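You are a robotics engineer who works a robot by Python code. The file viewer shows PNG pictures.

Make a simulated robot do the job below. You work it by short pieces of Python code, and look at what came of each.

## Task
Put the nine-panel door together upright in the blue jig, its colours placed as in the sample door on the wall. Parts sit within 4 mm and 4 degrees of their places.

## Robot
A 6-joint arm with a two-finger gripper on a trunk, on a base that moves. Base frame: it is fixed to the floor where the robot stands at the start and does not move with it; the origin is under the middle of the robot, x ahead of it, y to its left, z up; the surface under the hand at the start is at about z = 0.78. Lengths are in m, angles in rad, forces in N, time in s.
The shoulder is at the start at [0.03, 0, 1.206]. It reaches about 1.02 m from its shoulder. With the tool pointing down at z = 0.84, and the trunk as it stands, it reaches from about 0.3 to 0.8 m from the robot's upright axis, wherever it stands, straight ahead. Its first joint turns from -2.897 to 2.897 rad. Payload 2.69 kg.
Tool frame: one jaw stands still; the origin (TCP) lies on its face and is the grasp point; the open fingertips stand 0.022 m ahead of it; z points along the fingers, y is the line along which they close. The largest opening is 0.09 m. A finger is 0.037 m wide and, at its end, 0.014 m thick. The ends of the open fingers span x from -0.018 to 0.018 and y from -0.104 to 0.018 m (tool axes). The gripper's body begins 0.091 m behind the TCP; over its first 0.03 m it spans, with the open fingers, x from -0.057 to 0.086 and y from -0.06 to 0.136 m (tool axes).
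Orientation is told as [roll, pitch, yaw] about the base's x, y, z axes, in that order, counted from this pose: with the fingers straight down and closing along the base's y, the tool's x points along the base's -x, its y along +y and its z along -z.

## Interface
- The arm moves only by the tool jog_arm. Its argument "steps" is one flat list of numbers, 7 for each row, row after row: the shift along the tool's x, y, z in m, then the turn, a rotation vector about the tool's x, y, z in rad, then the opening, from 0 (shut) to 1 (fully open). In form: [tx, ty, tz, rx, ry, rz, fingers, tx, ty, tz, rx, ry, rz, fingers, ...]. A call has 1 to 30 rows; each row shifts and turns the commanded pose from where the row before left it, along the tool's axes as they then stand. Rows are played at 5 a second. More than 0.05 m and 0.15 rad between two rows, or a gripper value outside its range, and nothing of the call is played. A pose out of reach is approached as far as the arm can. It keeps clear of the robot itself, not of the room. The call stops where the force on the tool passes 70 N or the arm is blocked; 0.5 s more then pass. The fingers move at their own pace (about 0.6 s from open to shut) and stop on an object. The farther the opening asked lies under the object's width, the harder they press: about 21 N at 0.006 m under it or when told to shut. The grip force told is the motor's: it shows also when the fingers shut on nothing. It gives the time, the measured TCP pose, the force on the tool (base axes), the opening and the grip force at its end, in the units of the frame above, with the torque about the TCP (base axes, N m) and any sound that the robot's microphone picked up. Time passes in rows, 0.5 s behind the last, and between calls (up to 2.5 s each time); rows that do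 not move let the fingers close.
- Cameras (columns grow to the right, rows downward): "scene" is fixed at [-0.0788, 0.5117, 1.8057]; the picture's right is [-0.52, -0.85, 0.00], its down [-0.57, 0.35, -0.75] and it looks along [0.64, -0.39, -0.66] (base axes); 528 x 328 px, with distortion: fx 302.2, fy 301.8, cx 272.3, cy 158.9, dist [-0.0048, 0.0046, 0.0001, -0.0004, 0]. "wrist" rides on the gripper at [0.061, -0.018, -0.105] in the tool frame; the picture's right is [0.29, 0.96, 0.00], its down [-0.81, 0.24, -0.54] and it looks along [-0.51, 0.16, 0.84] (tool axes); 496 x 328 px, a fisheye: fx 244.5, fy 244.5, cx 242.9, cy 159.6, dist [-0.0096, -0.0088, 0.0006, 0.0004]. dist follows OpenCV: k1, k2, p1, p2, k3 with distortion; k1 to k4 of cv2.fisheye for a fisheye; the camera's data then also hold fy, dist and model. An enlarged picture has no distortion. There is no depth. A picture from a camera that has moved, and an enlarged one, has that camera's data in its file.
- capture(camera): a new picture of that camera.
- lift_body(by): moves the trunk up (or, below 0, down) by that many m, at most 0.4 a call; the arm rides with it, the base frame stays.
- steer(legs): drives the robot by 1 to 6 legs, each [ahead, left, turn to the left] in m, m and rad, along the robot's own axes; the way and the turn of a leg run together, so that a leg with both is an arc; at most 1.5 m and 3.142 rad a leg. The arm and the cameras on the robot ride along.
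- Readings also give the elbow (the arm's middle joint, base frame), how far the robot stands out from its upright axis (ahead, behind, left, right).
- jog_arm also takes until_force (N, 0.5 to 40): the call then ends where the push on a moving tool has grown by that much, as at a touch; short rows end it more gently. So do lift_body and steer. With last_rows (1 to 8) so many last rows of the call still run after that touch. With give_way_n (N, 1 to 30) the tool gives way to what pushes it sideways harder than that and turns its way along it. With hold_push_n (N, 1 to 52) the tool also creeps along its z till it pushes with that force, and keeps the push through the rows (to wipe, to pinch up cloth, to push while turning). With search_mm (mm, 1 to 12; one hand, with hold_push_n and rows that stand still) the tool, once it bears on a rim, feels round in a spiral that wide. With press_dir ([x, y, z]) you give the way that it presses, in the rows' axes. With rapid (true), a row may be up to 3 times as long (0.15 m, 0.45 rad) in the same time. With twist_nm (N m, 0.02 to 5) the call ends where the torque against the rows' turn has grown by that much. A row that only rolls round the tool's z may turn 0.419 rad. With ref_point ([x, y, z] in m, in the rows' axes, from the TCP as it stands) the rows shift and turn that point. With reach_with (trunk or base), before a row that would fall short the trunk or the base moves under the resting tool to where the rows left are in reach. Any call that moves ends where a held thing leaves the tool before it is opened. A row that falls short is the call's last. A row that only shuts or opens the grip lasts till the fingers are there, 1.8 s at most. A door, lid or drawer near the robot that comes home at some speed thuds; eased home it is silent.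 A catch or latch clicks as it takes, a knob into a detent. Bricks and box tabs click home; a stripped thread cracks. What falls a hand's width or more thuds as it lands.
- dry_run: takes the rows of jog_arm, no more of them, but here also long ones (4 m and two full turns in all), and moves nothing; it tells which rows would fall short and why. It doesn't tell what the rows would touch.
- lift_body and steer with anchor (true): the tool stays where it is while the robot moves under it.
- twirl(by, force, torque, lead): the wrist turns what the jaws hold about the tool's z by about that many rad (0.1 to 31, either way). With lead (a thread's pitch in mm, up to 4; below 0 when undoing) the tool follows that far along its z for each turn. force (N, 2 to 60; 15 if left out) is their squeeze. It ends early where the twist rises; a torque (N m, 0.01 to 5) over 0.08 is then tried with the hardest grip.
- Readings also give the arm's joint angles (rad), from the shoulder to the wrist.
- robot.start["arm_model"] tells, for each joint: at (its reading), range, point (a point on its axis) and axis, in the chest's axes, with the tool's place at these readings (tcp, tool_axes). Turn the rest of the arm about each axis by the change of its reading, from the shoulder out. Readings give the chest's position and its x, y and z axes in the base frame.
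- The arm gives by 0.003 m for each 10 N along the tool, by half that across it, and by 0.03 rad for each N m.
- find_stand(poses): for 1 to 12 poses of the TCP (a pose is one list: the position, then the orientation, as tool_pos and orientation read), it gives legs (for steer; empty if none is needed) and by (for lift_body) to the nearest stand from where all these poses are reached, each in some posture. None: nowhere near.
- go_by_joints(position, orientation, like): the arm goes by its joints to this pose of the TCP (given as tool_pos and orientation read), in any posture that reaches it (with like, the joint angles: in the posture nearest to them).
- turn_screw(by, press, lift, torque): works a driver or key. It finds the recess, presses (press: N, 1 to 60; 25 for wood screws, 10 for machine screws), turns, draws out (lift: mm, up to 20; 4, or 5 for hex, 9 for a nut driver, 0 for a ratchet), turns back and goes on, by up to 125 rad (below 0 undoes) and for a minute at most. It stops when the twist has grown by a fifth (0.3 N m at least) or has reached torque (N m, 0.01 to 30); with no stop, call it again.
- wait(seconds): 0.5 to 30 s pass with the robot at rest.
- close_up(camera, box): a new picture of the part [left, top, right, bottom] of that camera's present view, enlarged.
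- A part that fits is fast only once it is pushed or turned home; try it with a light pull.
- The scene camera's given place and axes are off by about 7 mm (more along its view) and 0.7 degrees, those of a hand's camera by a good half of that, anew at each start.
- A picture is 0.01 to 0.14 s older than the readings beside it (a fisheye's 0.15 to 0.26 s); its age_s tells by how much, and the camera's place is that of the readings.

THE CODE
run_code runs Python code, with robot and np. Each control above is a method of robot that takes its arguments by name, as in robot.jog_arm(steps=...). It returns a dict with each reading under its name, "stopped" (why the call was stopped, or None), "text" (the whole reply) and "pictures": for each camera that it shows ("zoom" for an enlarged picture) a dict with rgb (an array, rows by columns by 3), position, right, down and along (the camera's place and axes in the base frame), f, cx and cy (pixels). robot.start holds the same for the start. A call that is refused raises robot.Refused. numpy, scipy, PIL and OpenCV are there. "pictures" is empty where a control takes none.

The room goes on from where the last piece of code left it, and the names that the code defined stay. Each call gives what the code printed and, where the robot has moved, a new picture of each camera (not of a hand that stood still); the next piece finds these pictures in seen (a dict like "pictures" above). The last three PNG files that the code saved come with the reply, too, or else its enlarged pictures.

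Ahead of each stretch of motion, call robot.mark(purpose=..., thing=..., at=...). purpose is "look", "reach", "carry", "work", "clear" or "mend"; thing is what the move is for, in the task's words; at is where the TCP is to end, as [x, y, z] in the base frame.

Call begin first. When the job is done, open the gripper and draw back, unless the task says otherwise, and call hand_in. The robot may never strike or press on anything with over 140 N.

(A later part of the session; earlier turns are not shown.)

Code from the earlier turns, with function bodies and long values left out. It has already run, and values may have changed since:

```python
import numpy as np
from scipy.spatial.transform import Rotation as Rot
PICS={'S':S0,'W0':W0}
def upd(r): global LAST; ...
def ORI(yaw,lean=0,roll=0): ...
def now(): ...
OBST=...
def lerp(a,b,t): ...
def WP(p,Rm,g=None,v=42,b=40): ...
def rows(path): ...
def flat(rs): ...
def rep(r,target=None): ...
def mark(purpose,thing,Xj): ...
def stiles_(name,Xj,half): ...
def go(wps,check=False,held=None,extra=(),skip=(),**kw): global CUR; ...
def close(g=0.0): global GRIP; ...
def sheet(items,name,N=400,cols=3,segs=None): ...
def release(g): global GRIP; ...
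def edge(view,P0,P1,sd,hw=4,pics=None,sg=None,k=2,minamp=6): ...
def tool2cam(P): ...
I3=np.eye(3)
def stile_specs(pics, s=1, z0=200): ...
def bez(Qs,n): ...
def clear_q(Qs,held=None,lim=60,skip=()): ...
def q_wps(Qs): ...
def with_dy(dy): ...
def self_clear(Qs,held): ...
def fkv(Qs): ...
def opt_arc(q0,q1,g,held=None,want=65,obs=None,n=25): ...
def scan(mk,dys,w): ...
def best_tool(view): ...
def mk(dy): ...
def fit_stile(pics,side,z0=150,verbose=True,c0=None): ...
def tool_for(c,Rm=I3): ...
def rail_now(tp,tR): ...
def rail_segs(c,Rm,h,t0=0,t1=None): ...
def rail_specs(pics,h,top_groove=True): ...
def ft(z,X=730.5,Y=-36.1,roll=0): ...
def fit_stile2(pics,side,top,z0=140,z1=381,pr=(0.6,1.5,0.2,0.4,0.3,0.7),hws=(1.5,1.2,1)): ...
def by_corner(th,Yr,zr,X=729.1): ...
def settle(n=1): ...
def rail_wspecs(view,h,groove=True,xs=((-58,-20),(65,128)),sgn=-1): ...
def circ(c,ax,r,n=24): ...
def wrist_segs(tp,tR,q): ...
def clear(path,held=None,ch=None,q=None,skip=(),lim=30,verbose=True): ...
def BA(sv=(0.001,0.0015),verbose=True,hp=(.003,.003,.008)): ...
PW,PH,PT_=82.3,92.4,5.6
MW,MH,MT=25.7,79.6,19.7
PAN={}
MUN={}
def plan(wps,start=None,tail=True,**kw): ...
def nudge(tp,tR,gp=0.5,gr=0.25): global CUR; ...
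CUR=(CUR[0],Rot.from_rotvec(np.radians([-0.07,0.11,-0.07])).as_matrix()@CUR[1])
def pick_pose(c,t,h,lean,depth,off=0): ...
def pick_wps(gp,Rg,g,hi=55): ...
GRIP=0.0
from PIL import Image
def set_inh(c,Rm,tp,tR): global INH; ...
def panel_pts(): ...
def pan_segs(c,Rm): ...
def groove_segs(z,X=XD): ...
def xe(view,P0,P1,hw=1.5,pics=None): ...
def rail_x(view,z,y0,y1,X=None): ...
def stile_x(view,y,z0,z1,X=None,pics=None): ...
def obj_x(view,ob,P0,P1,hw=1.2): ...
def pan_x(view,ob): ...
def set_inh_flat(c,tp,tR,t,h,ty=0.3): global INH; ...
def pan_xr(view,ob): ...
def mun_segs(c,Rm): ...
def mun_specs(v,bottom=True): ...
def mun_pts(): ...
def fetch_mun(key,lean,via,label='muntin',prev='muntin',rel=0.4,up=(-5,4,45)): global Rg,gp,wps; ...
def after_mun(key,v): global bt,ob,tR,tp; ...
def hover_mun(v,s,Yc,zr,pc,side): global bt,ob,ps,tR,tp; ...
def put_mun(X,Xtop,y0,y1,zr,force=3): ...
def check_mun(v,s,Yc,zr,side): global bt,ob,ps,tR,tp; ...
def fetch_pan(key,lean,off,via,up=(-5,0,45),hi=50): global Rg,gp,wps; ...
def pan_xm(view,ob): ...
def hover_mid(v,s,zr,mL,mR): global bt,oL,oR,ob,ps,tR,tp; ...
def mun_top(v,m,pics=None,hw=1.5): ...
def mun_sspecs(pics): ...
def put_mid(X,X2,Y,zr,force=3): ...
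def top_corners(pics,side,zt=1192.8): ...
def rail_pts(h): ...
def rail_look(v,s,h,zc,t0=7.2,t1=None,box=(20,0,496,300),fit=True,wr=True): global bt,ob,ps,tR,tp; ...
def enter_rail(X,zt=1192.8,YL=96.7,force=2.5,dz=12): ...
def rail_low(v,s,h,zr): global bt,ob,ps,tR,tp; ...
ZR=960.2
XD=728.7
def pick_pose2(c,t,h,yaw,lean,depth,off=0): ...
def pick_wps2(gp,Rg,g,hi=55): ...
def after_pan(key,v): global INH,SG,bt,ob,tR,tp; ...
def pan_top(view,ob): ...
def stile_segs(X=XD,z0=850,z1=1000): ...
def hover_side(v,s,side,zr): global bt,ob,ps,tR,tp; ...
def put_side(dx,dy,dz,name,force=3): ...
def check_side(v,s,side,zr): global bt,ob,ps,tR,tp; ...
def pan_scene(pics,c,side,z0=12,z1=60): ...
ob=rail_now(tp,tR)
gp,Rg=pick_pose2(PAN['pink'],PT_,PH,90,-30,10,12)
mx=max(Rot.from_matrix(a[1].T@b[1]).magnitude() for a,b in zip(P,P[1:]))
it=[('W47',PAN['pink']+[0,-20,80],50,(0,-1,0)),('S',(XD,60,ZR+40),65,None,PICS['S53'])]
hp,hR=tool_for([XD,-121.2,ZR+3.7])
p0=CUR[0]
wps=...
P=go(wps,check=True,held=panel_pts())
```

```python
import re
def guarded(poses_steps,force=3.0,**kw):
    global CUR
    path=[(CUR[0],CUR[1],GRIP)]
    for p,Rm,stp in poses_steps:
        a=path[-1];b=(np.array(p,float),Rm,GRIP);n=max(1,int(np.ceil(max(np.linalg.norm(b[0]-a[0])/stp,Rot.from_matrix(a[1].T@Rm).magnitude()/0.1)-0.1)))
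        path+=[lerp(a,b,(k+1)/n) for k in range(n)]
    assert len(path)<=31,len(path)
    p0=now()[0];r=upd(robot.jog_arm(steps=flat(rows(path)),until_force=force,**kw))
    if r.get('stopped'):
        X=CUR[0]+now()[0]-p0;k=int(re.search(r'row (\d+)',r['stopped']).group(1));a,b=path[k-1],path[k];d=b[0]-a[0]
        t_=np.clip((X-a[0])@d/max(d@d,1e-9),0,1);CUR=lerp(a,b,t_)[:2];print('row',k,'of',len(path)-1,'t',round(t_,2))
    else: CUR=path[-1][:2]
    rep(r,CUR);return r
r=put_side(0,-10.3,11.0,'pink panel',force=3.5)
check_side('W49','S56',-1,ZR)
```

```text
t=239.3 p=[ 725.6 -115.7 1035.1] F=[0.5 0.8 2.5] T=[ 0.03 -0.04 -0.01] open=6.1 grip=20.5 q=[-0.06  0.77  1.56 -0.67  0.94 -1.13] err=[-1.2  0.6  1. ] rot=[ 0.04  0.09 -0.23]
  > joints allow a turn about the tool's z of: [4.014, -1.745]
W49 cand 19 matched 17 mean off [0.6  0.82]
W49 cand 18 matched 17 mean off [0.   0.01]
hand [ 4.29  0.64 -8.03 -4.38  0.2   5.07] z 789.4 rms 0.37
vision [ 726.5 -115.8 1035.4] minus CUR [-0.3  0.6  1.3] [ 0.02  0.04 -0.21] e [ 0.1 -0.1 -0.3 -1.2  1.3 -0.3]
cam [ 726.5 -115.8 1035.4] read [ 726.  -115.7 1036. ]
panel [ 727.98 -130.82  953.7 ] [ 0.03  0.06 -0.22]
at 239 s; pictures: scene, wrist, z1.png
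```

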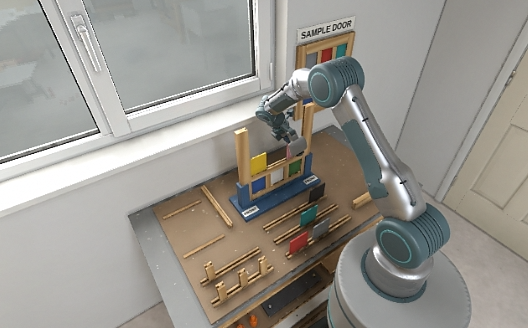

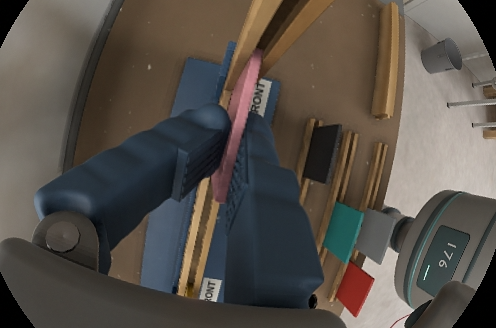

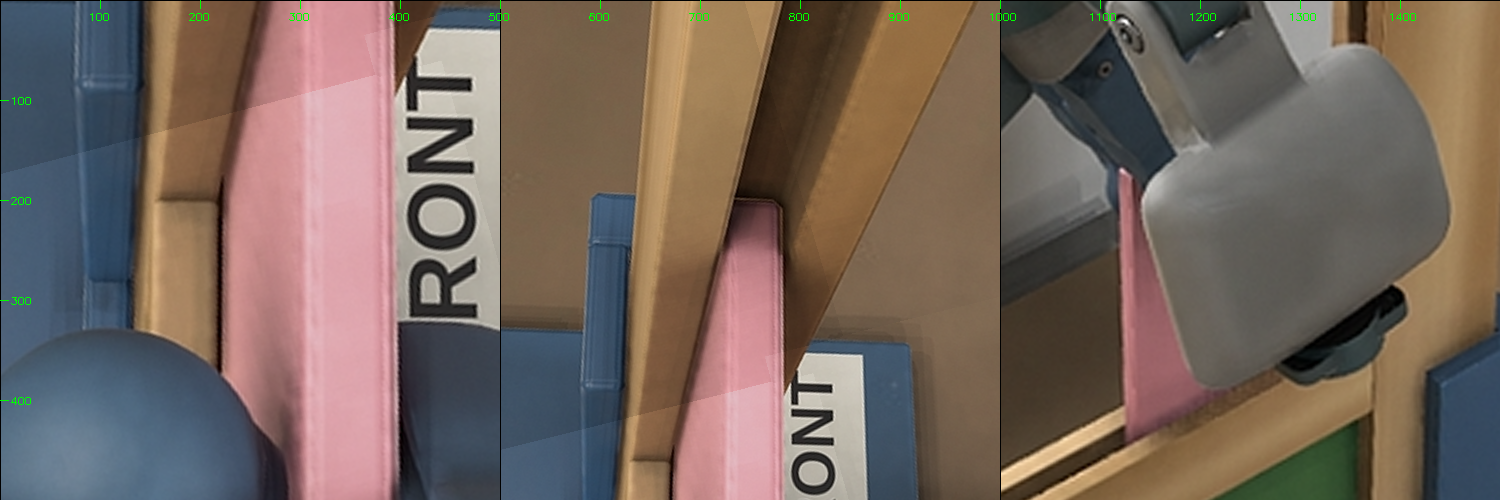

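```python
OBST['row2']=((726,-173,ZR-7),(733,-89,ZR+85.5))
def leave(up,dx=4):
    p0=CUR[0];n=CUR[1][:,1]
    return [WP(p0+n*dx+[0,0,2.5],CUR[1],v=8,b=2),WP(p0+n*(dx+1)+up,CUR[1],v=30,b=18)]
def fetch_mun(key,yaw,lean,via,up=(0,0,45)):
    global wps,gp,Rg
    gp,Rg=pick_pose2(MUN[key],MT,MH,yaw,lean,8,0)
    Rmid=Rot.from_matrix([CUR[1],Rg]).mean().as_matrix()
    wps=leave(np.array(up))+[WP(via[0],Rmid,g=0.4,b=70),WP(via[1],Rg,b=60)]+pick_wps2(gp,Rg,0.4,hi=55)
    return go(wps,check=True)
P=fetch_mun((0,2),90,-15,[[590,-70,1075],[520,290,985]],up=(0,2,42))
for x in P: print(x[0].round(0),round(x[2],2))
```

```text
rows 22
ikerr 0.0001 qmin [-0.92  0.45  1.54 -0.67  0.78 -1.17] qmax [-0.06  0.99  2.05 -0.23  0.98 -0.52] dq 0.14 {('cam', 'stileR'): (22, 0), ('fing', 'row2'): (-2, 0), ('fing', 'm02'): (-1, 22)}
[ 727. -116. 1034.] 0.0
[ 723. -116. 1042.] 0.0
[ 720. -114. 1068.] 0.01
[ 687. -103. 1076.] 0.11
[ 649.  -90. 1075.] 0.22
[ 614.  -69. 1073.] 0.32
[ 589.  -38. 1067.] 0.38
[ 577.   -1. 1058.] 0.4
[ 569.   38. 1048.] 0.4
[ 562.   76. 1038.] 0.4
[ 554.  115. 1029.] 0.4
[ 547.  153. 1019.] 0.4
[ 539.  192. 1009.] 0.4
[ 532.  231. 1000.] 0.4
[524. 268. 989.] 0.4
[517. 304. 975.] 0.4
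[511. 337. 959.] 0.4
[505. 369. 942.] 0.4
[501. 392. 921.] 0.4
[501. 395. 896.] 0.4
[503. 395. 879.] 0.4
[505. 395. 874.] 0.4
[505. 395. 873.] 0.4
at 239 s; pictures: none, as the robot has not moved
```

```python
mark('clear','pink panel',wps[1]['p'])
release(0.24)
mark('reach','muntin',gp)
r=go(wps);r=close()
after_mun((0,2),'W50')
stiles_('S57',(729,-125,ZR+40),60)
it=[('W50',MUN[(0,2)]+[0,0,60],30),('S',(XD,-125,ZR+40),65,None,PICS['S57'])]
pk_c=np.array([728.7,-130.7,953.2])
ps=sheet(it,'z1.png',N=600,cols=2,segs=mun_segs(*ob)+pan_segs(pk_c,I3))
hp,hR=tool_for([XD-0.2,-72.5,ZR+9.5]);p0=CUR[0]
wps=[WP(p0+[0,0,14],CUR[1],v=14,b=5),WP(p0+[0,-6,100],CUR[1],v=42,b=40),WP([555,110,1050],hR,b=70),WP([635,-62,hp[2]+44],hR,b=50),WP(hp+[-2,4,36],hR,b=25),WP(hp+[0,0,8],hR,v=22,b=4),WP(hp,hR,v=6)]
P=go(wps,check=True,held=mun_pts());print(hp)
```

```text
t=239.9 p=[ 725.1 -116.2 1034.6] F=[-0.1  0.   0. ] T=[ 0.03 -0.01  0.  ] open=22.0 grip=0.0 q=[-0.06  0.77  1.56 -0.67  0.94 -1.13] err=[-1.7  0.2  0.5] rot=[ 0.04  0.14 -0.2 ]
  > mean force: [0.14, -0.04, 0.86]
  > joints allow a turn about the tool's z of: [4.014, -1.745]
t=245.1 p=[505.3 395.9 872.1] F=[-0.5 -0.7  0.3] T=[0.   0.   0.02] open=35.7 grip=0.2 q=[-0.92  0.98  1.6  -0.25  0.78 -0.52] err=[ 0.5  0.7 -1.1] rot=[-0.13 -0.17  0.07]
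  > joints allow a turn about the tool's z of: [3.491, -2.443]
t=245.9 p=[504.2 396.6 873. ] F=[-0.9 -0.3 -0.6] T=[-0.02 -0.02  0.01] open=18.6 grip=20.8 q=[-0.92  0.98  1.59 -0.25  0.78 -0.52] err=[-0.7  1.5 -0.2] rot=[-0.13 -0.06  0.04]
  > mean force: [0.07, 0.0, 0.4]
  > joints allow a turn about the tool's z of: [3.491, -2.443]
W50 cand 12 matched 12 mean off [-0.26  0.53]
W50 cand 12 matched 12 mean off [ 0. -0.]
hand [ 4.3   0.62 -8.02 -4.37  0.17  5.12] z 789.38 rms 0.37
vision [504.5 396.4 873.5] minus CUR [-0.3  1.3  0.3] [-0.18 -0.03 -0.  ] e [ 0.1 -0.7 -0.4  0.2 -1.3 -0.5]
cam [504.5 396.4 873.5] read [504.5 396.5 873.9]
shift [-0.55  0.08 -0.11] +- [0.17 0.14 0.27] rot [-0.02 -0.29 -0.37] +- [0.14 0.15 0.45]
 res {0: (1, 0.02), 1: (1, -0.18), 2: (4, -0.14), 3: (4, 0.06), 4: (4, 0.08), 5: (1, -0.15), 6: (1, 0.0), 7: (1, -0.05), 8: (1, -0.05), 9: (1, -0.17), 10: (1, 0.02)}
INH [-17.74  -9.54  69.85]
normal in tool [ 0.0074 -1.     -0.0026] face y [-0.92  0.6   7.53]
rows 21
ikerr 0.0001 qmin [-0.91  0.45  1.55 -0.37  0.78 -1.4 ] qmax [-0.03  0.98  2.03 -0.22  0.92 -0.53] dq 0.14 {('held', 'bench'): (7, 0), ('held', 'row2'): (6, 19), ('fing', 'row2'): (8, 20), ('held', 'door'): (3, 21)}
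[ 719.2719  -71.4162 1041.801 ]
at 246 s; pictures: scene, wrist, z1.png
```

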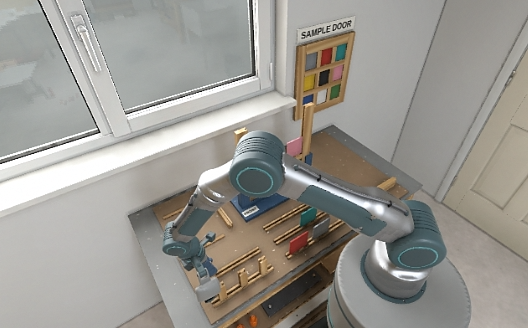

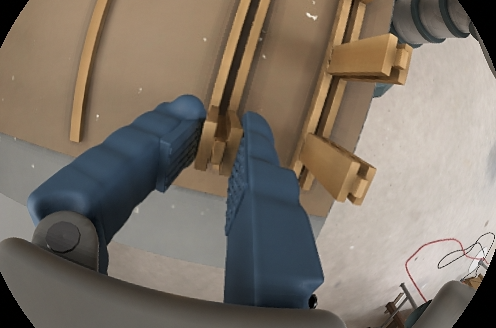

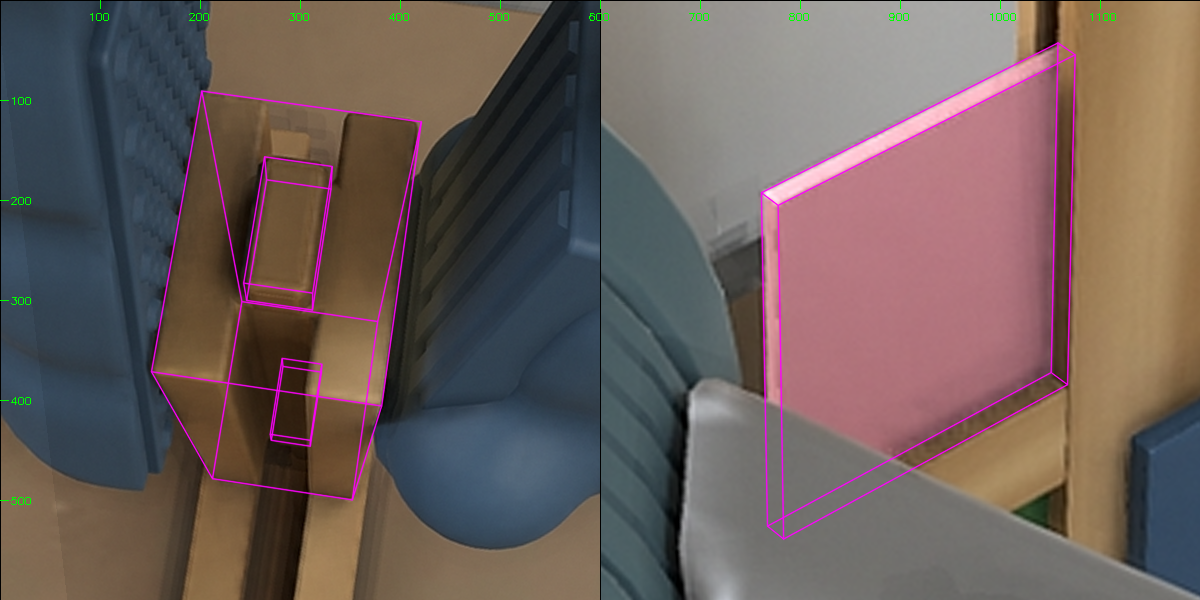

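```python
mark('carry','muntin',hp+[0,-11,-9.5])
r=go(wps)
hover_mun('W51','S58',-72.5,ZR,pk_c,-1)
```

```text
t=250.9 p=[ 719.8  -72.3 1041. ] F=[-0.4  0.1 -0.1] T=[0. 0. 0.] open=18.6 grip=21.3 q=[-0.04  0.7   1.58 -0.35  0.87 -1.38] err=[ 0.5 -0.9 -0.8] rot=[-0.03  0.08 -0.15]
  > joints allow a turn about the tool's z of: [4.363, -1.571]
W51 cand 26 matched 25 mean off [1.25 0.99]
W51 cand 26 matched 25 mean off [0.01 0.01]
hand [ 4.33  0.61 -8.   -4.32  0.13  5.08] z 789.36 rms 0.37
vision [ 719.4  -72.9 1042.5] minus CUR [ 0.1 -1.5  0.7] [-0.08 -0.12 -0.01] e [-1.  -0.5 -0.  -0.7  0.4  0.3]
cam [ 719.4  -72.9 1042.5] read [ 720.1  -72.4 1041.9]
muntin [728.65 -73.85 970.31] [ 728.51  -73.92 1049.91] [ 0.05 -0.1  -0.1 ]
rail -20 15 [(0.05, 54), (0.15, -64), (-0.1, 84), (0.1, -100)]
panel top -169 -152 [[(-0.7, 81), (-0.1, 35)], [(0.2, -50), (1.15, 22)]]
panel top -152 -131 [[(-0.65, 101), (-0.05, 43)], [(1.2, -67), (1.65, 35)]]
panel top -131 -110 [[(-0.6, 87), (0.0, 46)], [(1.3, -125), (1.65, 52)]]
panel top -110 -93 [[(-0.55, 64), (0.05, 49)], [(1.3, -94), (1.7, 42)]]
panel end [(0.1, -48), (0.6, -66)]
at 251 s; pictures: scene, wrist, z1.png, z2.png
```

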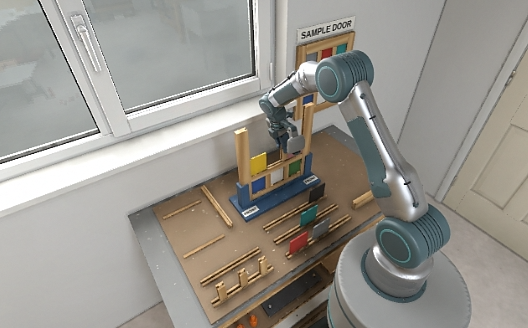

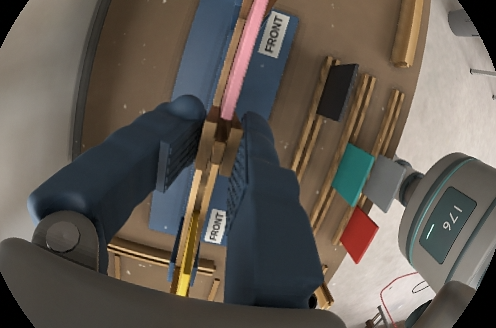

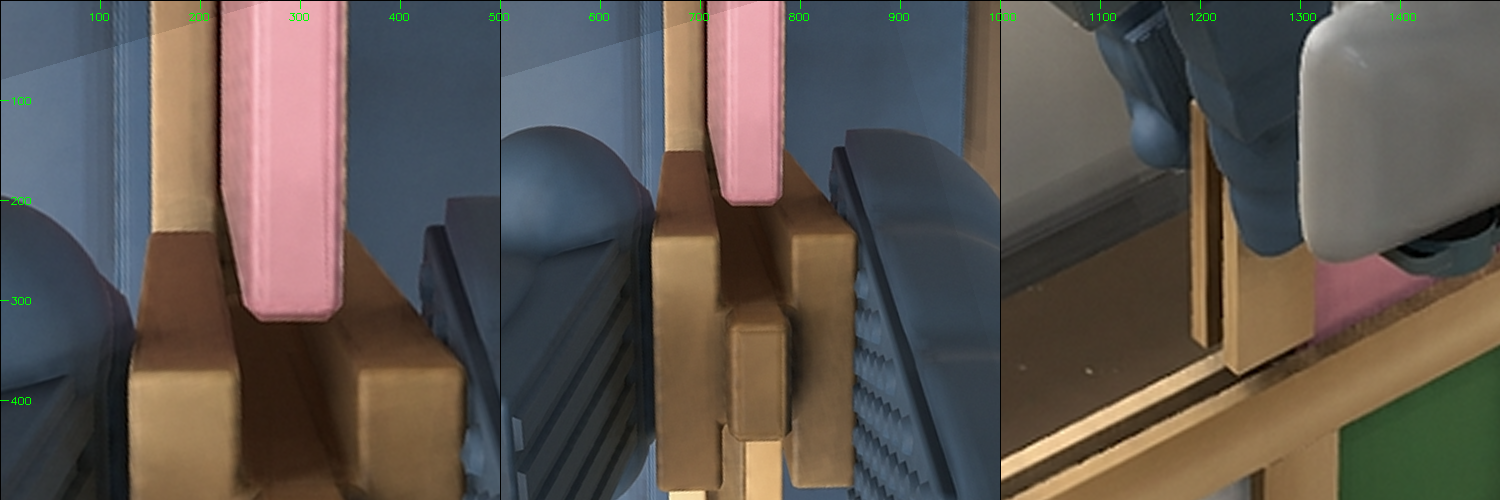

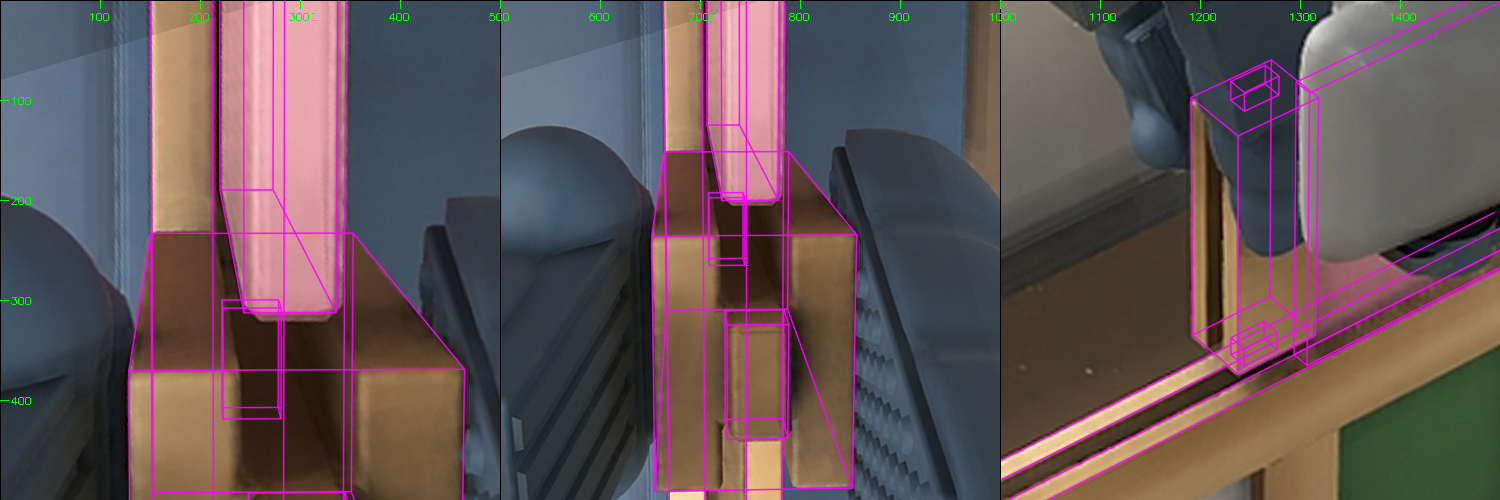

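```python
ZR=960.4
r=put_mun(728.7,728.5,-73.85,-84.0,ZR,force=3.5)
check_mun('W52','S59',-83,ZR,-1)
```

```text
t=253.9 p=[ 719.3  -81.9 1030.9] F=[0.4 0.3 3.3] T=[0.02 0.01 0.02] open=18.6 grip=20.8 q=[-0.02  0.72  1.59 -0.35  0.85 -1.38] err=[ 0.1 -0.3 -0.2] rot=[ 0.14  0.01 -0.22]
  > joints allow a turn about the tool's z of: [4.363, -1.571]
W52 cand 26 matched 25 mean off [ 1.64 -0.22]
W52 cand 26 matched 25 mean off [0.01 0.  ]
hand [ 4.32  0.63 -8.02 -4.29  0.15  5.08] z 789.36 rms 0.37
vision [ 719.   -81.2 1032.3] minus CUR [-0.3  0.3  1.2] [ 0.01 -0.05 -0.09] e [-0.   0.6  0.4 -0.5  2.4 -1.5]
cam [ 719.   -81.2 1032.3] read [ 719.6  -82.  1031.8]
muntin [728.12 -82.22 960.07] [ 728.11  -82.22 1039.67]
at 254 s; pictures: scene, wrist, z1.png
```

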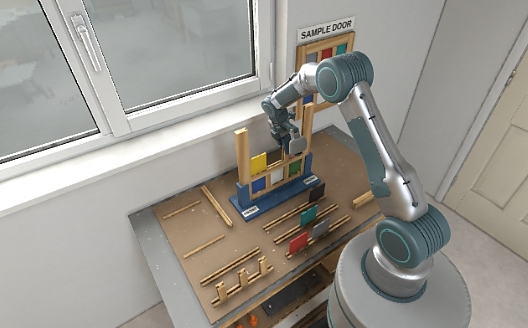

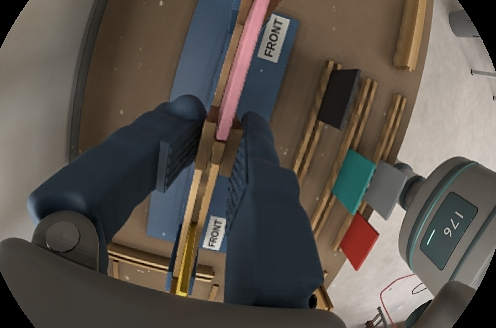

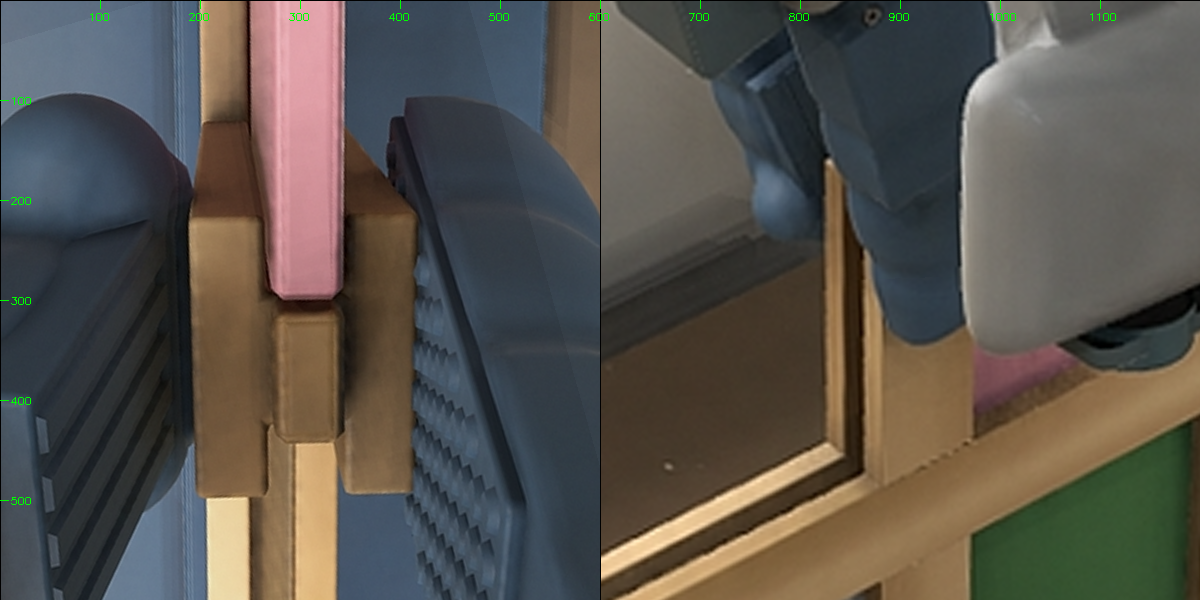

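```python
OBST['munR']=((718.5,-95.5,ZR),(739,-69.5,ZR+86))
def probe(gp,Rg,start=None,q=None):
    st=start or (np.array([640,0,1080.]),Rg)
    path=[lerp((st[0],st[1],0),(gp+[0,0,60],Rg,0),t_) for t_ in np.linspace(0,1,12)]+[lerp((gp+[0,0,60],Rg,0),(gp,Rg,0),t_) for t_ in (0.33,0.66,1)]
    q0=np.array([0,0.6,1.8,0,0.8,-1.6 if Rg[0,1]<0 else 1.5]);Q=clear(path,q=q0,verbose=False);return Q[-1].round(2),np.abs(np.diff(Q,axis=0)).max().round(2),np.abs(Q[:,4]).min().round(2)
for key in ((1,0),(1,1),(1,2)):
    for yaw,lean in ((90,8),(90,3),(-90,-15),(-90,-10),(-90,8)):
        print(key,yaw,lean,probe(*pick_pose2(MUN[key],MT,MH,yaw,lean,8)))
for k,yaw,lean,off in (('black',90,0,0),('grey',-90,-30,-12),('teal',-90,20,8),('red',-90,0,0),('red',-90,10,0),('red',-90,15,0),('red',-90,-12,0)):
    print(k,yaw,lean,probe(*pick_pose2(PAN[k],PT_,PH,yaw,lean,10,off)))
for lean in (0,3,8):
    print('left muntin place lean',lean);clear([(np.array([XD-9.8,13.8,ZR+71.6]),ORI(90,lean))],lim=45)
for lean in (-5,-10,-15):
    print('left muntin place, yaw -90, lean',lean);clear([(np.array([XD+9.8,13.8,1068+71.6]),ORI(-90,lean))],q=np.array([0,0.6,1.8,0,0.8,1.5]),lim=45)
Image.fromarray(seen['scene']['rgb'][:10,:10]).save('z1.png')
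```

```text
(1, 0) 90 8 (array([-0.63,  0.73,  2.35,  1.72,  0.12, -2.72]), np.float64(0.38), np.float64(0.12))
(1, 0) 90 3 (array([-0.67,  0.73,  2.32,  0.64,  0.07, -1.59]), np.float64(0.24), np.float64(0.07))
(1, 0) -90 -15 (array([-0.53,  0.75,  2.34,  1.85,  0.24,  0.2 ]), np.float64(0.22), np.float64(0.23))
(1, 0) -90 -10 (array([-0.58,  0.74,  2.31,  1.59,  0.15,  0.51]), np.float64(0.28), np.float64(0.15))
(1, 0) -90 8 (array([-0.74,  0.77,  2.19, -0.39,  0.29,  2.63]), np.float64(0.08), np.float64(0.29))
(1, 1) 90 8 (array([-0.79,  0.76,  2.21,  0.95,  0.13, -1.78]), np.float64(0.21), np.float64(0.13))
(1, 1) 90 3 (array([-0.83,  0.77,  2.17,  0.22,  0.17, -1.02]), np.float64(0.08), np.float64(0.17))
(1, 1) -90 -15 (array([-0.71,  0.78,  2.21,  1.62,  0.21,  0.62]), np.float64(0.19), np.float64(0.21))
(1, 1) -90 -10 (array([-0.75,  0.77,  2.18,  1.06,  0.15,  1.21]), np.float64(0.2), np.float64(0.15))
(1, 1) -90 8 (array([-0.87,  0.82,  2.02, -0.24,  0.41,  2.61]), np.float64(0.08), np.float64(0.41))
(1, 2) 90 8 (array([-0.92,  0.81,  2.03,  0.46,  0.21, -1.15]), np.float64(0.1), np.float64(0.21))
(1, 2) 90 3 (array([-0.95,  0.83,  1.98,  0.12,  0.29, -0.79]), np.float64(0.09), np.float64(0.29))
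(1, 2) -90 -15 (array([-0.85,  0.82,  2.05,  1.16,  0.2 ,  1.22]), np.float64(0.15), np.float64(0.2))
(1, 2) -90 -10 (array([-0.88,  0.82,  2.01,  0.59,  0.21,  1.81]), np.float64(0.09), np.float64(0.21))
(1, 2) -90 8 (array([-0.97,  0.88,  1.82, -0.16,  0.55,  2.63]), np.float64(0.09), np.float64(0.55))
black 90 0 (array([ 0.26,  0.83,  1.98,  0.  ,  0.33, -1.89]), np.float64(0.05), np.float64(0.33))
grey -90 -30 (array([ 0.44,  0.82,  2.32,  1.08,  0.52, -0.01]), np.float64(0.09), np.float64(0.52))
teal -90 20 (array([-0.18,  0.79,  2.24, -1.17,  0.38,  2.84]), np.float64(0.1), np.float64(0.38))
red -90 0 (array([-0.27,  0.72,  2.45, -0.02, -0.03,  1.8 ]), np.float64(0.07), np.float64(0.02))
red -90 10 (array([-0.39,  0.73,  2.42, -1.3 ,  0.17,  3.2 ]), np.float64(0.25), np.float64(0.17))
red -90 15 (array([-0.45,  0.75,  2.4 , -1.19,  0.26,  3.15]), np.float64(0.16), np.float64(0.26))
red -90 -12 (array([-0.12,  0.73,  2.47,  1.89,  0.22, -0.27]), np.float64(0.28), np.float64(0.21))
left muntin place lean 0
ikerr 0.0000 qmin [-0.07  0.72  1.57  0.    0.86 -1.56] qmax [-0.07  0.72  1.57  0.    0.86 -1.56] dq 0 {('body', 'stileL'): (25, 0), ('neck', 'stileL'): (37, 0), ('fing', 'row'): (6, 0)}
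left muntin place lean 3
ikerr 0.0001 qmin [-0.05  0.72  1.57  0.07  0.86 -1.63] qmax [-0.05  0.72  1.57  0.07  0.86 -1.63] dq 0 {('body', 'stileL'): (30, 0), ('fing', 'row'): (6, 0)}
left muntin place lean 8
ikerr 0.0000 qmin [-0.02  0.72  1.57  0.18  0.87 -1.74] qmax [-0.02  0.72  1.57  0.18  0.87 -1.74] dq 0 {('body', 'stileL'): (38, 0), ('fing', 'row'): (6, 0)}
left muntin place, yaw -90, lean -5
ikerr 0.0000 qmin [-0.04  0.63  1.4   0.1   1.11  1.5 ] qmax [-0.04  0.63  1.4   0.1   1.11  1.5 ] dq 0 {('cam', 'stileL'): (45, 0)}
left muntin place, yaw -90, lean -10
ikerr 0.0000 qmin [-0.01  0.64  1.4   0.2   1.12  1.43] qmax [-0.01  0.64  1.4   0.2   1.12  1.43] dq 0 {}
left muntin place, yaw -90, lean -15
ikerr 0.0000 qmin [0.03 0.65 1.4  0.29 1.14 1.35] qmax [0.03 0.65 1.4  0.29 1.14 1.35] dq 0 {}
at 254 s; pictures: z1.png
```

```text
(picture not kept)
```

```python
P=fetch_mun((1,2),90,6,[[590,-45,1075],[455,290,985]],up=(0,3,44))
assert len(P)<=31
mark('clear','muntin',wps[1]['p'])
release(0.4)
mark('reach','muntin',gp)
r=go(wps);r=close()
after_mun((1,2),'W53')
stiles_('S60',(729,-35,ZR+40),120)
mR=np.array([728.6,-82.4,ZR]);ye=np.array([728.7,58.9,953.2])
it=[('W53',MUN[(1,2)]+[0,0,60],30),('S',(XD,-35,ZR+40),120,None,PICS['S60'])]
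ps=sheet(it,'z1.png',N=700,cols=2,segs=mun_segs(*ob)+pan_segs(pk_c,I3)+pan_segs(ye,I3)+mun_segs(mR,I3))
hp,hR=tool_for([XD-0.2,0.8,ZR+9.5]);p0=CUR[0]
wps=[WP(p0+[0,0,14],CUR[1],v=14,b=5),WP(p0+[0,-3,122],CUR[1],v=42,b=28),WP([530,150,1055],hR,b=70),WP([635,-2,hp[2]+40],hR,b=50),WP(hp+[-2,-3,34],hR,b=25),WP(hp+[0,0,8],hR,v=22,b=4),WP(hp,hR,v=6)]
P=go(wps,check=True,held=mun_pts());print(hp)
```

```text
rows 22
ikerr 0.0001 qmin [-0.94  0.38  1.57 -0.35  0.24 -1.51] qmax [-0.01  0.82  2.22  0.29  0.91 -0.91] dq 0.14 {('cam', 'stileR'): (26, 0), ('fing', 'row2'): (6, 0), ('fing', 'munR'): (-2, 0), ('fing', 'm12'): (-1, 22)}
t=254.6 p=[ 717.3  -82.3 1030. ] F=[ 0.   0.3 -0.2] T=[ 0.02 -0.02 -0.02] open=36.0 grip=0.1 q=[-0.02  0.72  1.59 -0.35  0.85 -1.38] err=[-2.  -0.8 -1.1] rot=[ 0.14  0.01 -0.22]
  > mean force: [0.01, -0.25, 1.25]
  > joints allow a turn about the tool's z of: [4.363, -1.571]
t=259.9 p=[420.5 395.8 871.9] F=[ 0.4 -0.4  0.8] T=[-0.02  0.02  0.01] open=36.0 grip=0.1 q=[-0.93  0.82  2.02  0.29  0.24 -0.97] err=[ 0.7  0.5 -1.3] rot=[-0.16  0.11 -0.19]
  > joints allow a turn about the tool's z of: [4.014, -2.094]
t=260.7 p=[420.1 396.1 872.3] F=[-0.2 -0.7  0.6] T=[0.01 0.09 0.01] open=18.7 grip=20.9 q=[-0.93  0.81  2.02  0.31  0.23 -0.99] err=[ 0.2  0.8 -0.9] rot=[ 0.19  0.06 -0.31]
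  > mean force: [0.05, -0.29, 0.09]
  > joints allow a turn about the tool's z of: [4.014, -2.094]
too few 2
too few 2
hand [ 4.33  0.63 -8.01 -4.29  0.15  5.08] z 789.36 rms 0.37
vision [421.5 395.4 873.8] minus CUR [1.6 0.1 0.6] [ 0.1   0.01 -0.2 ] e [0. 0. 0. 0. 0. 0.]
cam [421.5 395.4 873.8] read [420.4 395.6 873.1]
shift [0.91 0.29 0.03] +- [0.2  0.18 0.27] rot [ 0.12  0.01 -0.21] +- [0.16 0.17 0.5 ]
 res {0: (1, 0.04), 1: (1, -0.21), 2: (4, -0.37), 3: (4, -0.02), 4: (4, 0.18), 5: (1, -0.09), 6: (1, 0.09), 7: (1, 0.1), 8: (1, -0.15), 9: (1, -0.02), 10: (1, 0.01)}
INH [ 7.42 -9.12 71.77]
normal in tool [ 0.0001 -1.      0.    ] face y [0.69 0.73 7.52]
rows 20
ikerr 0.0000 qmin [-0.93  0.37  1.54  0.13  0.24 -1.73] qmax [ 0.    0.82  2.17  0.3   0.93 -0.87] dq 0.15 {('held', 'bench'): (7, 0), ('held', 'row'): (8, 20), ('fing', 'row'): (7, 20), ('held', 'door'): (3, 20)}
[ 719.3775    0.6982 1042.0485]
at 261 s; pictures: scene, wrist, z1.png
```

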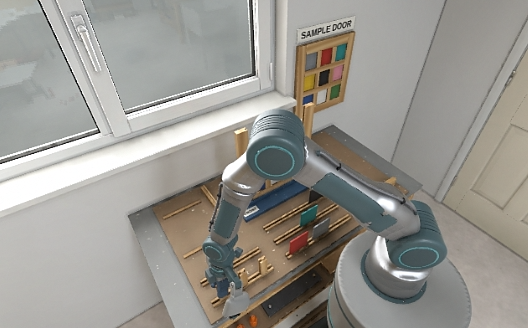

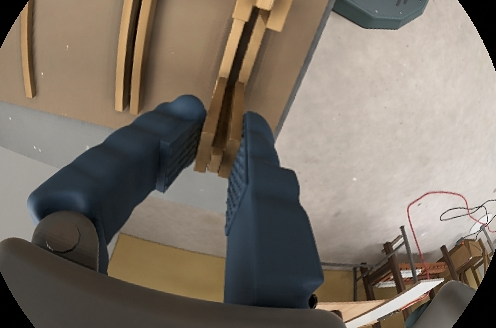

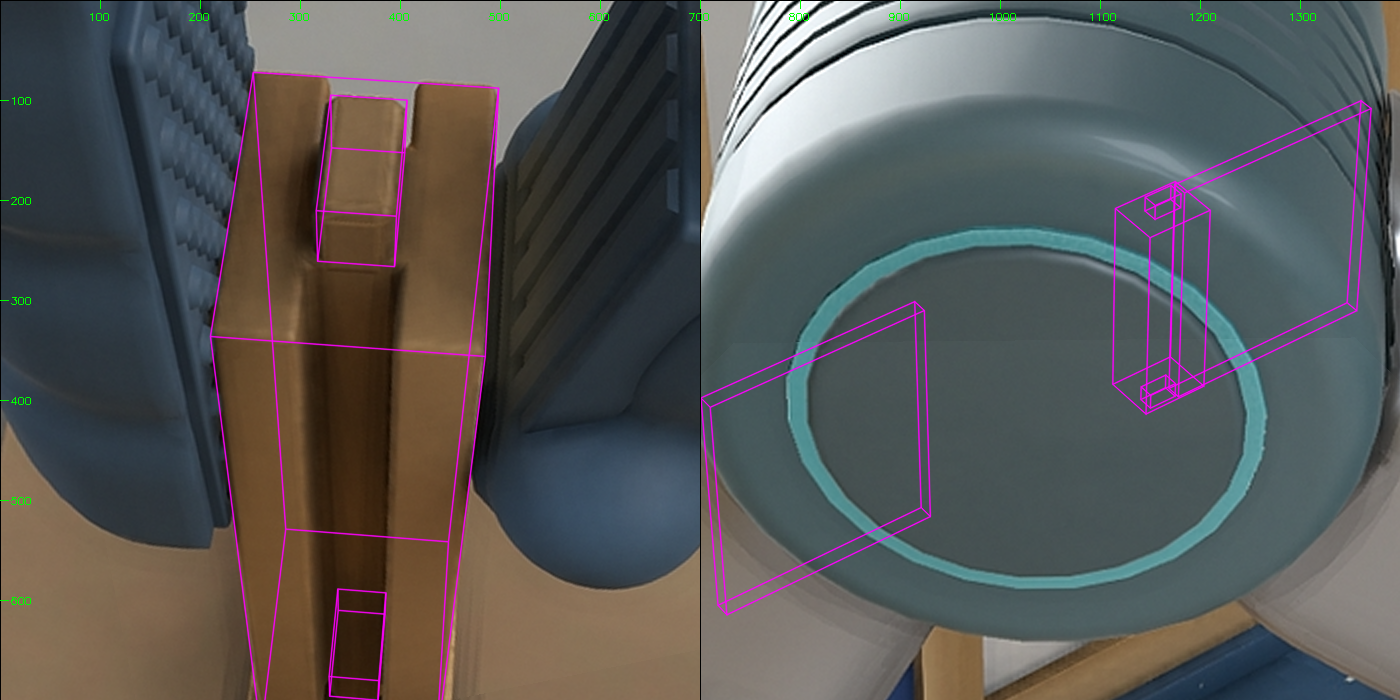

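```python
mark('carry','muntin',hp+[0,13,-9.5])
r=go(wps)
hover_mun('W54','S61',0.8,ZR,ye,1)
mun_top('W54',mR)
```

```text
t=265.7 p=[ 717.5    1.9 1040.9] F=[-0.3 -0.1 -0.1] T=[-0.01  0.02 -0.03] open=18.7 grip=21.1 q=[-0.01  0.69  1.58  0.14  0.87 -1.71] err=[-1.9  1.2 -1.1] rot=[-0.03 -0.11 -0.22]
  > joints allow a turn about the tool's z of: [4.712, -1.222]
W54 cand 14 matched 14 mean off [ 1.22 -0.16]
W54 cand 16 matched 15 mean off [0. 0.]
hand [ 4.35  0.65 -8.06 -4.31  0.17  5.09] z 789.41 rms 0.37
vision [ 718.7   -0.  1042.3] minus CUR [-0.6 -0.7  0.3] [-0.07 -0.08 -0.12] e [-0.4 -0.7  0.6  1.4  0.8  0.1]
cam [ 718.7   -0.  1042.3] read [ 717.8    1.4 1041.7]
muntin [727.84   0.06 970.25] [ 727.79    0.36 1049.85] [-0.22 -0.04 -0.19]
rail -35 -15 [(-0.15, 28), (-0.1, -42), (-0.3, 56), (-0.1, -73)]
rail -65 -35 [(-0.2, 35), (-0.15, -46), (-0.35, 62), (-0.15, -77)]
panel top 21 38 [[(-0.65, 69), (-0.05, 42)], [(1.05, -134), (1.4, 29)]]
panel top 38 59 [[(-0.45, 95), (0.15, 35)], [(0.9, -135), (1.3, 30)]]
panel top 59 80 [[(-0.2, 103), (0.4, 32)], [(0.75, -137), (1.2, 32)]]
panel top 80 97 [[(-0.05, 93), (0.55, 33)], [(0.6, -118), (1.05, 30)]]
panel end [(-2.3, -75), (1.45, 33)]
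muntin top [728.6 -82.4] [(-0.5, 53), (-0.35, -72)] [[(-0.2, 21)], [], [(-0.15, -114)], [(0.05, 20)]]
at 266 s; pictures: scene, wrist, z1.png, z2.png
```

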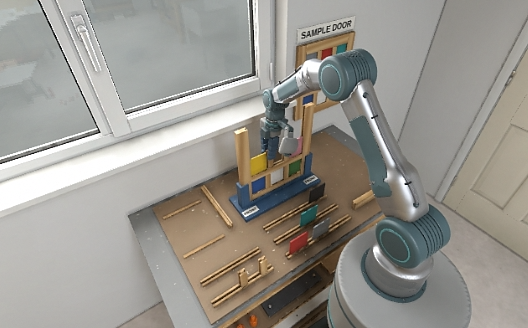

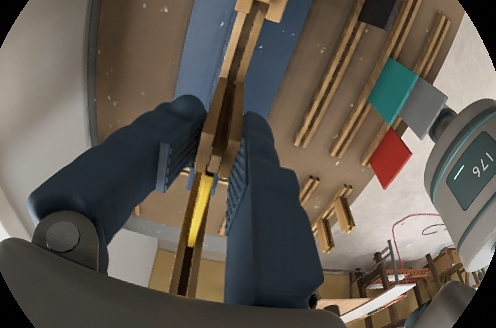

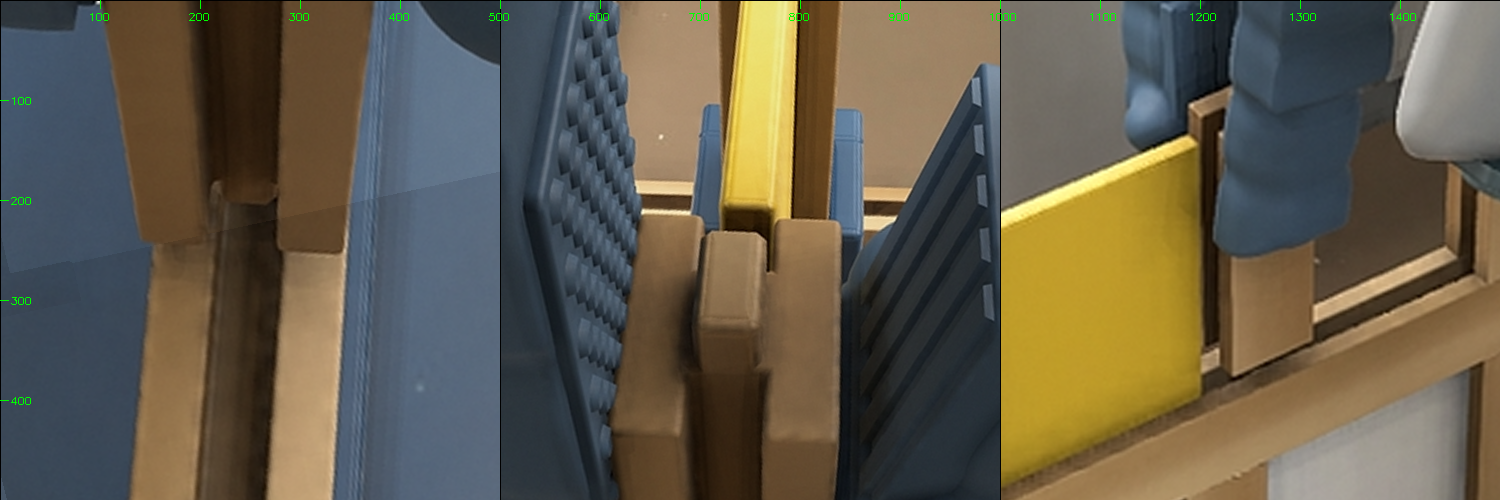

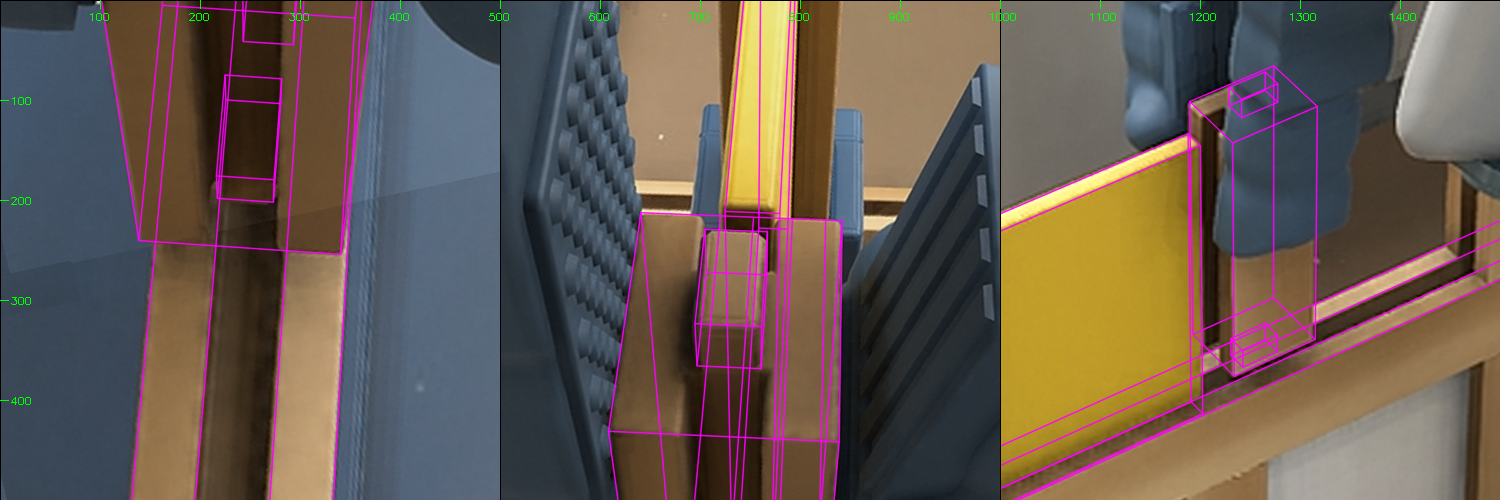

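```python
r=put_mun(728.5,728.3,0.3,13.6,ZR,force=3.5)
check_mun('W55','S62',13,ZR,1)
```

```text
t=268.9 p=[ 718.5   14.1 1031.7] F=[ 0.3 -0.1  0.2] T=[-0.01  0.01 -0.02] open=18.7 grip=20.9 q=[-0.03  0.71  1.59  0.14  0.85 -1.7 ] err=[-1.4  0.1  0.3] rot=[-0.01 -0.01 -0.12]
  > joints allow a turn about the tool's z of: [4.712, -1.222]
W55 cand 16 matched 15 mean off [0.25 0.57]
W55 cand 16 matched 15 mean off [0.01 0.  ]
hand [ 4.35  0.66 -8.08 -4.27  0.19  5.06] z 789.42 rms 0.37
vision [ 719.2   13.4 1033.5] minus CUR [-0.7 -0.5  2.2] [-0.08 -0.06 -0.04] e [-0.1 -0.6  0.9 -0.7 -0.1 -0.3]
cam [ 719.2   13.4 1033.5] read [ 718.9   13.6 1032.5]
muntin [728.32  13.87 961.48] [ 728.19   13.71 1041.08]
at 269 s; pictures: scene, wrist, z1.png
```

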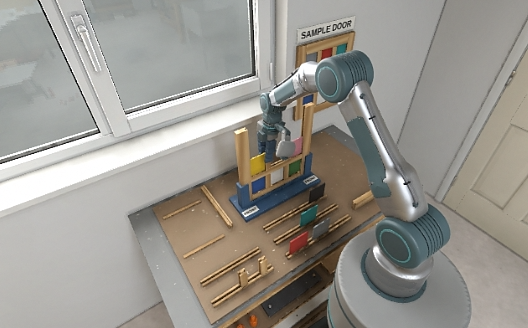

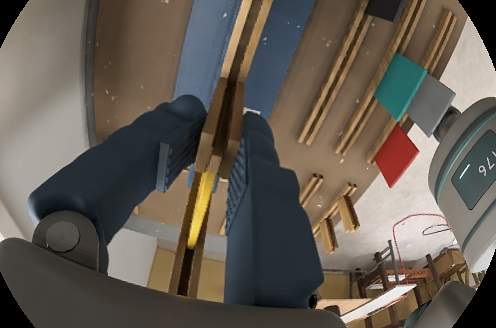

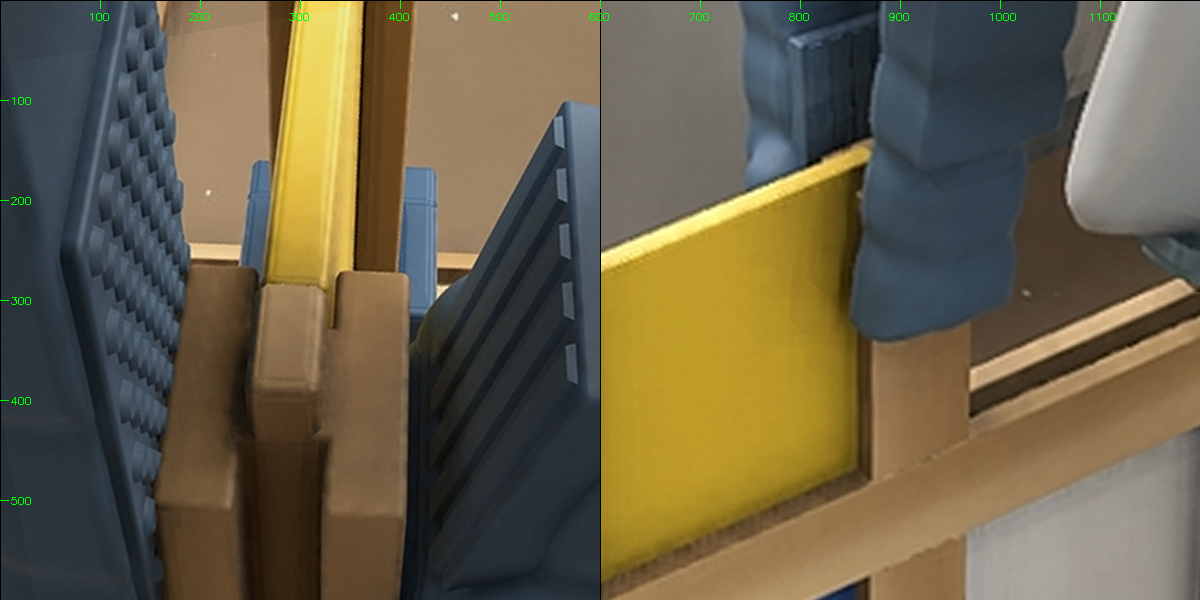

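```python
OBST['munL']=((718.5,1,ZR),(739,27,ZR+86));mL=np.array([728.5,13.8,ZR])
def fetch_pan(key,yaw,lean,off,via,up=(0,0,45),hi=50):
    global wps,gp,Rg
    gp,Rg=pick_pose2(PAN[key],PT_,PH,yaw,lean,10,off)
    Rmid=Rot.from_matrix([CUR[1],Rg]).mean().as_matrix()
    wps=leave(np.array(up))+[WP(v_,Rmid,g=0.24,b=50) for v_ in via]+pick_wps2(gp,Rg,0.24,hi=hi)
    return go(wps,check=True)
P=fetch_pan('black',90,0,0,[[615,-35,1070]],up=(0,-2,44),hi=60)
mark('clear','muntin',wps[1]['p'])
release(0.4)
mark('reach','black panel',gp)
r=go(wps);r=close()
after_pan('black','W56');pan_top('W56',ob)
stiles_('S63',(729,-35,ZR+40),120)
it=[('W56',PAN['black']+[0,-20,80],50),('S',(XD,-35,ZR+40),120,None,PICS['S63'])]
ps=sheet(it,'z1.png',N=700,cols=2,segs=pan_segs(*ob)+mun_segs(mL,I3)+mun_segs(mR,I3))
hp,hR=tool_for([728.4,-34.3,ZR+89.5]);p0=CUR[0]
wps=[WP(p0+[0,0,18],CUR[1],v=14,b=5),WP(p0+[0,8,100],CUR[1],v=42,b=50),WP([635,-42,hp[2]+20],hR,b=40),WP(hp+[-4,0,24],hR,b=20),WP(hp+[0,0,7],hR,v=18,b=4),WP(hp,hR,v=6)]
P=go(wps,check=True,held=panel_pts());print(hp)
```

```text
rows 14
ikerr 0.0001 qmin [-0.03  0.49  1.57  0.    0.33 -1.89] qmax [ 0.26  0.83  2.02  0.14  0.91 -1.69] dq 0.13 {('fing', 'row'): (5, 0), ('fing', 'munL'): (-2, 0), ('fing', 'p_black'): (-1, 14)}
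t=269.7 p=[ 718.1   13.9 1031.3] F=[ 0.6 -0.1  0.1] T=[ 0.02  0.02 -0.03] open=36.0 grip=0.1 q=[-0.03  0.71  1.59  0.14  0.85 -1.7 ] err=[-1.8 -0.1 -0.1] rot=[-0.01  0.05 -0.12]
  > mean force: [0.17, 0.18, -0.16]
  > joints allow a turn about the tool's z of: [4.712, -1.222]
t=273.0 p=[ 574.1 -145.7  871.6] F=[ 1.3 -0.2  0.1] T=[ 0.01 -0.01 -0.02] open=21.2 grip=0.1 q=[ 0.26  0.82  1.99  0.    0.32 -1.89] err=[-1.7 -1.4 -0.4] rot=[ 0.   -0.23  0.2 ]
  > joints allow a turn about the tool's z of: [4.887, -1.047]
t=273.7 p=[ 575.3 -145.1  872.7] F=[-0.6  0.   0.2] T=[-0.03 -0.03 -0.03] open=5.9 grip=20.0 q=[ 0.26  0.82  1.99  0.    0.32 -1.89] err=[-0.5 -0.8  0.7] rot=[ 0.   -0.11  0.2 ]
  > mean force: [0.04, -0.07, -0.06]
  > joints allow a turn about the tool's z of: [4.887, -1.047]
W56 cand 8 matched 7 mean off [-0.25 -1.05]
W56 cand 8 matched 7 mean off [-0.  0.]
hand [ 4.34  0.66 -8.07 -4.27  0.18  5.07] z 789.4 rms 0.37
vision [ 575.6 -145.1  872.8] minus CUR [-0.3 -0.8  0.8] [-0.03 -0.11  0.05] e [0.5 0.4 0.2 0.6 0.3 1. ]
cam [ 575.6 -145.1  872.8] read [ 575.7 -145.5  873.5]
face y was -0.16
INH [-0.97 -2.34 83.58]
top -Y [[(-0.1, 37), (0.2, -56)], [(-0.2, -27), (0.2, 16)]] top +Y [[(0.05, -51), (0.95, 14)], [(-0.7, 37), (-0.3, -51)]]
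 ends [(-0.9, -15), (0.5, -17)] [(-0.2, -19), (0.25, 33)]
rows 14
ikerr 0.0000 qmin [ 0.    0.41  1.44 -0.    0.33 -1.89] qmax [ 0.25  0.83  2.01  0.    1.11 -1.64] dq 0.15 {('held', 'bench'): (1, 0), ('held', 'row'): (13, 14), ('held', 'row2'): (14, 13), ('held', 'munR'): (4, 14), ('held', 'munL'): (4, 14)}
[ 726.5204  -35.2529 1133.4953]
at 274 s; pictures: scene, wrist, z1.png
```

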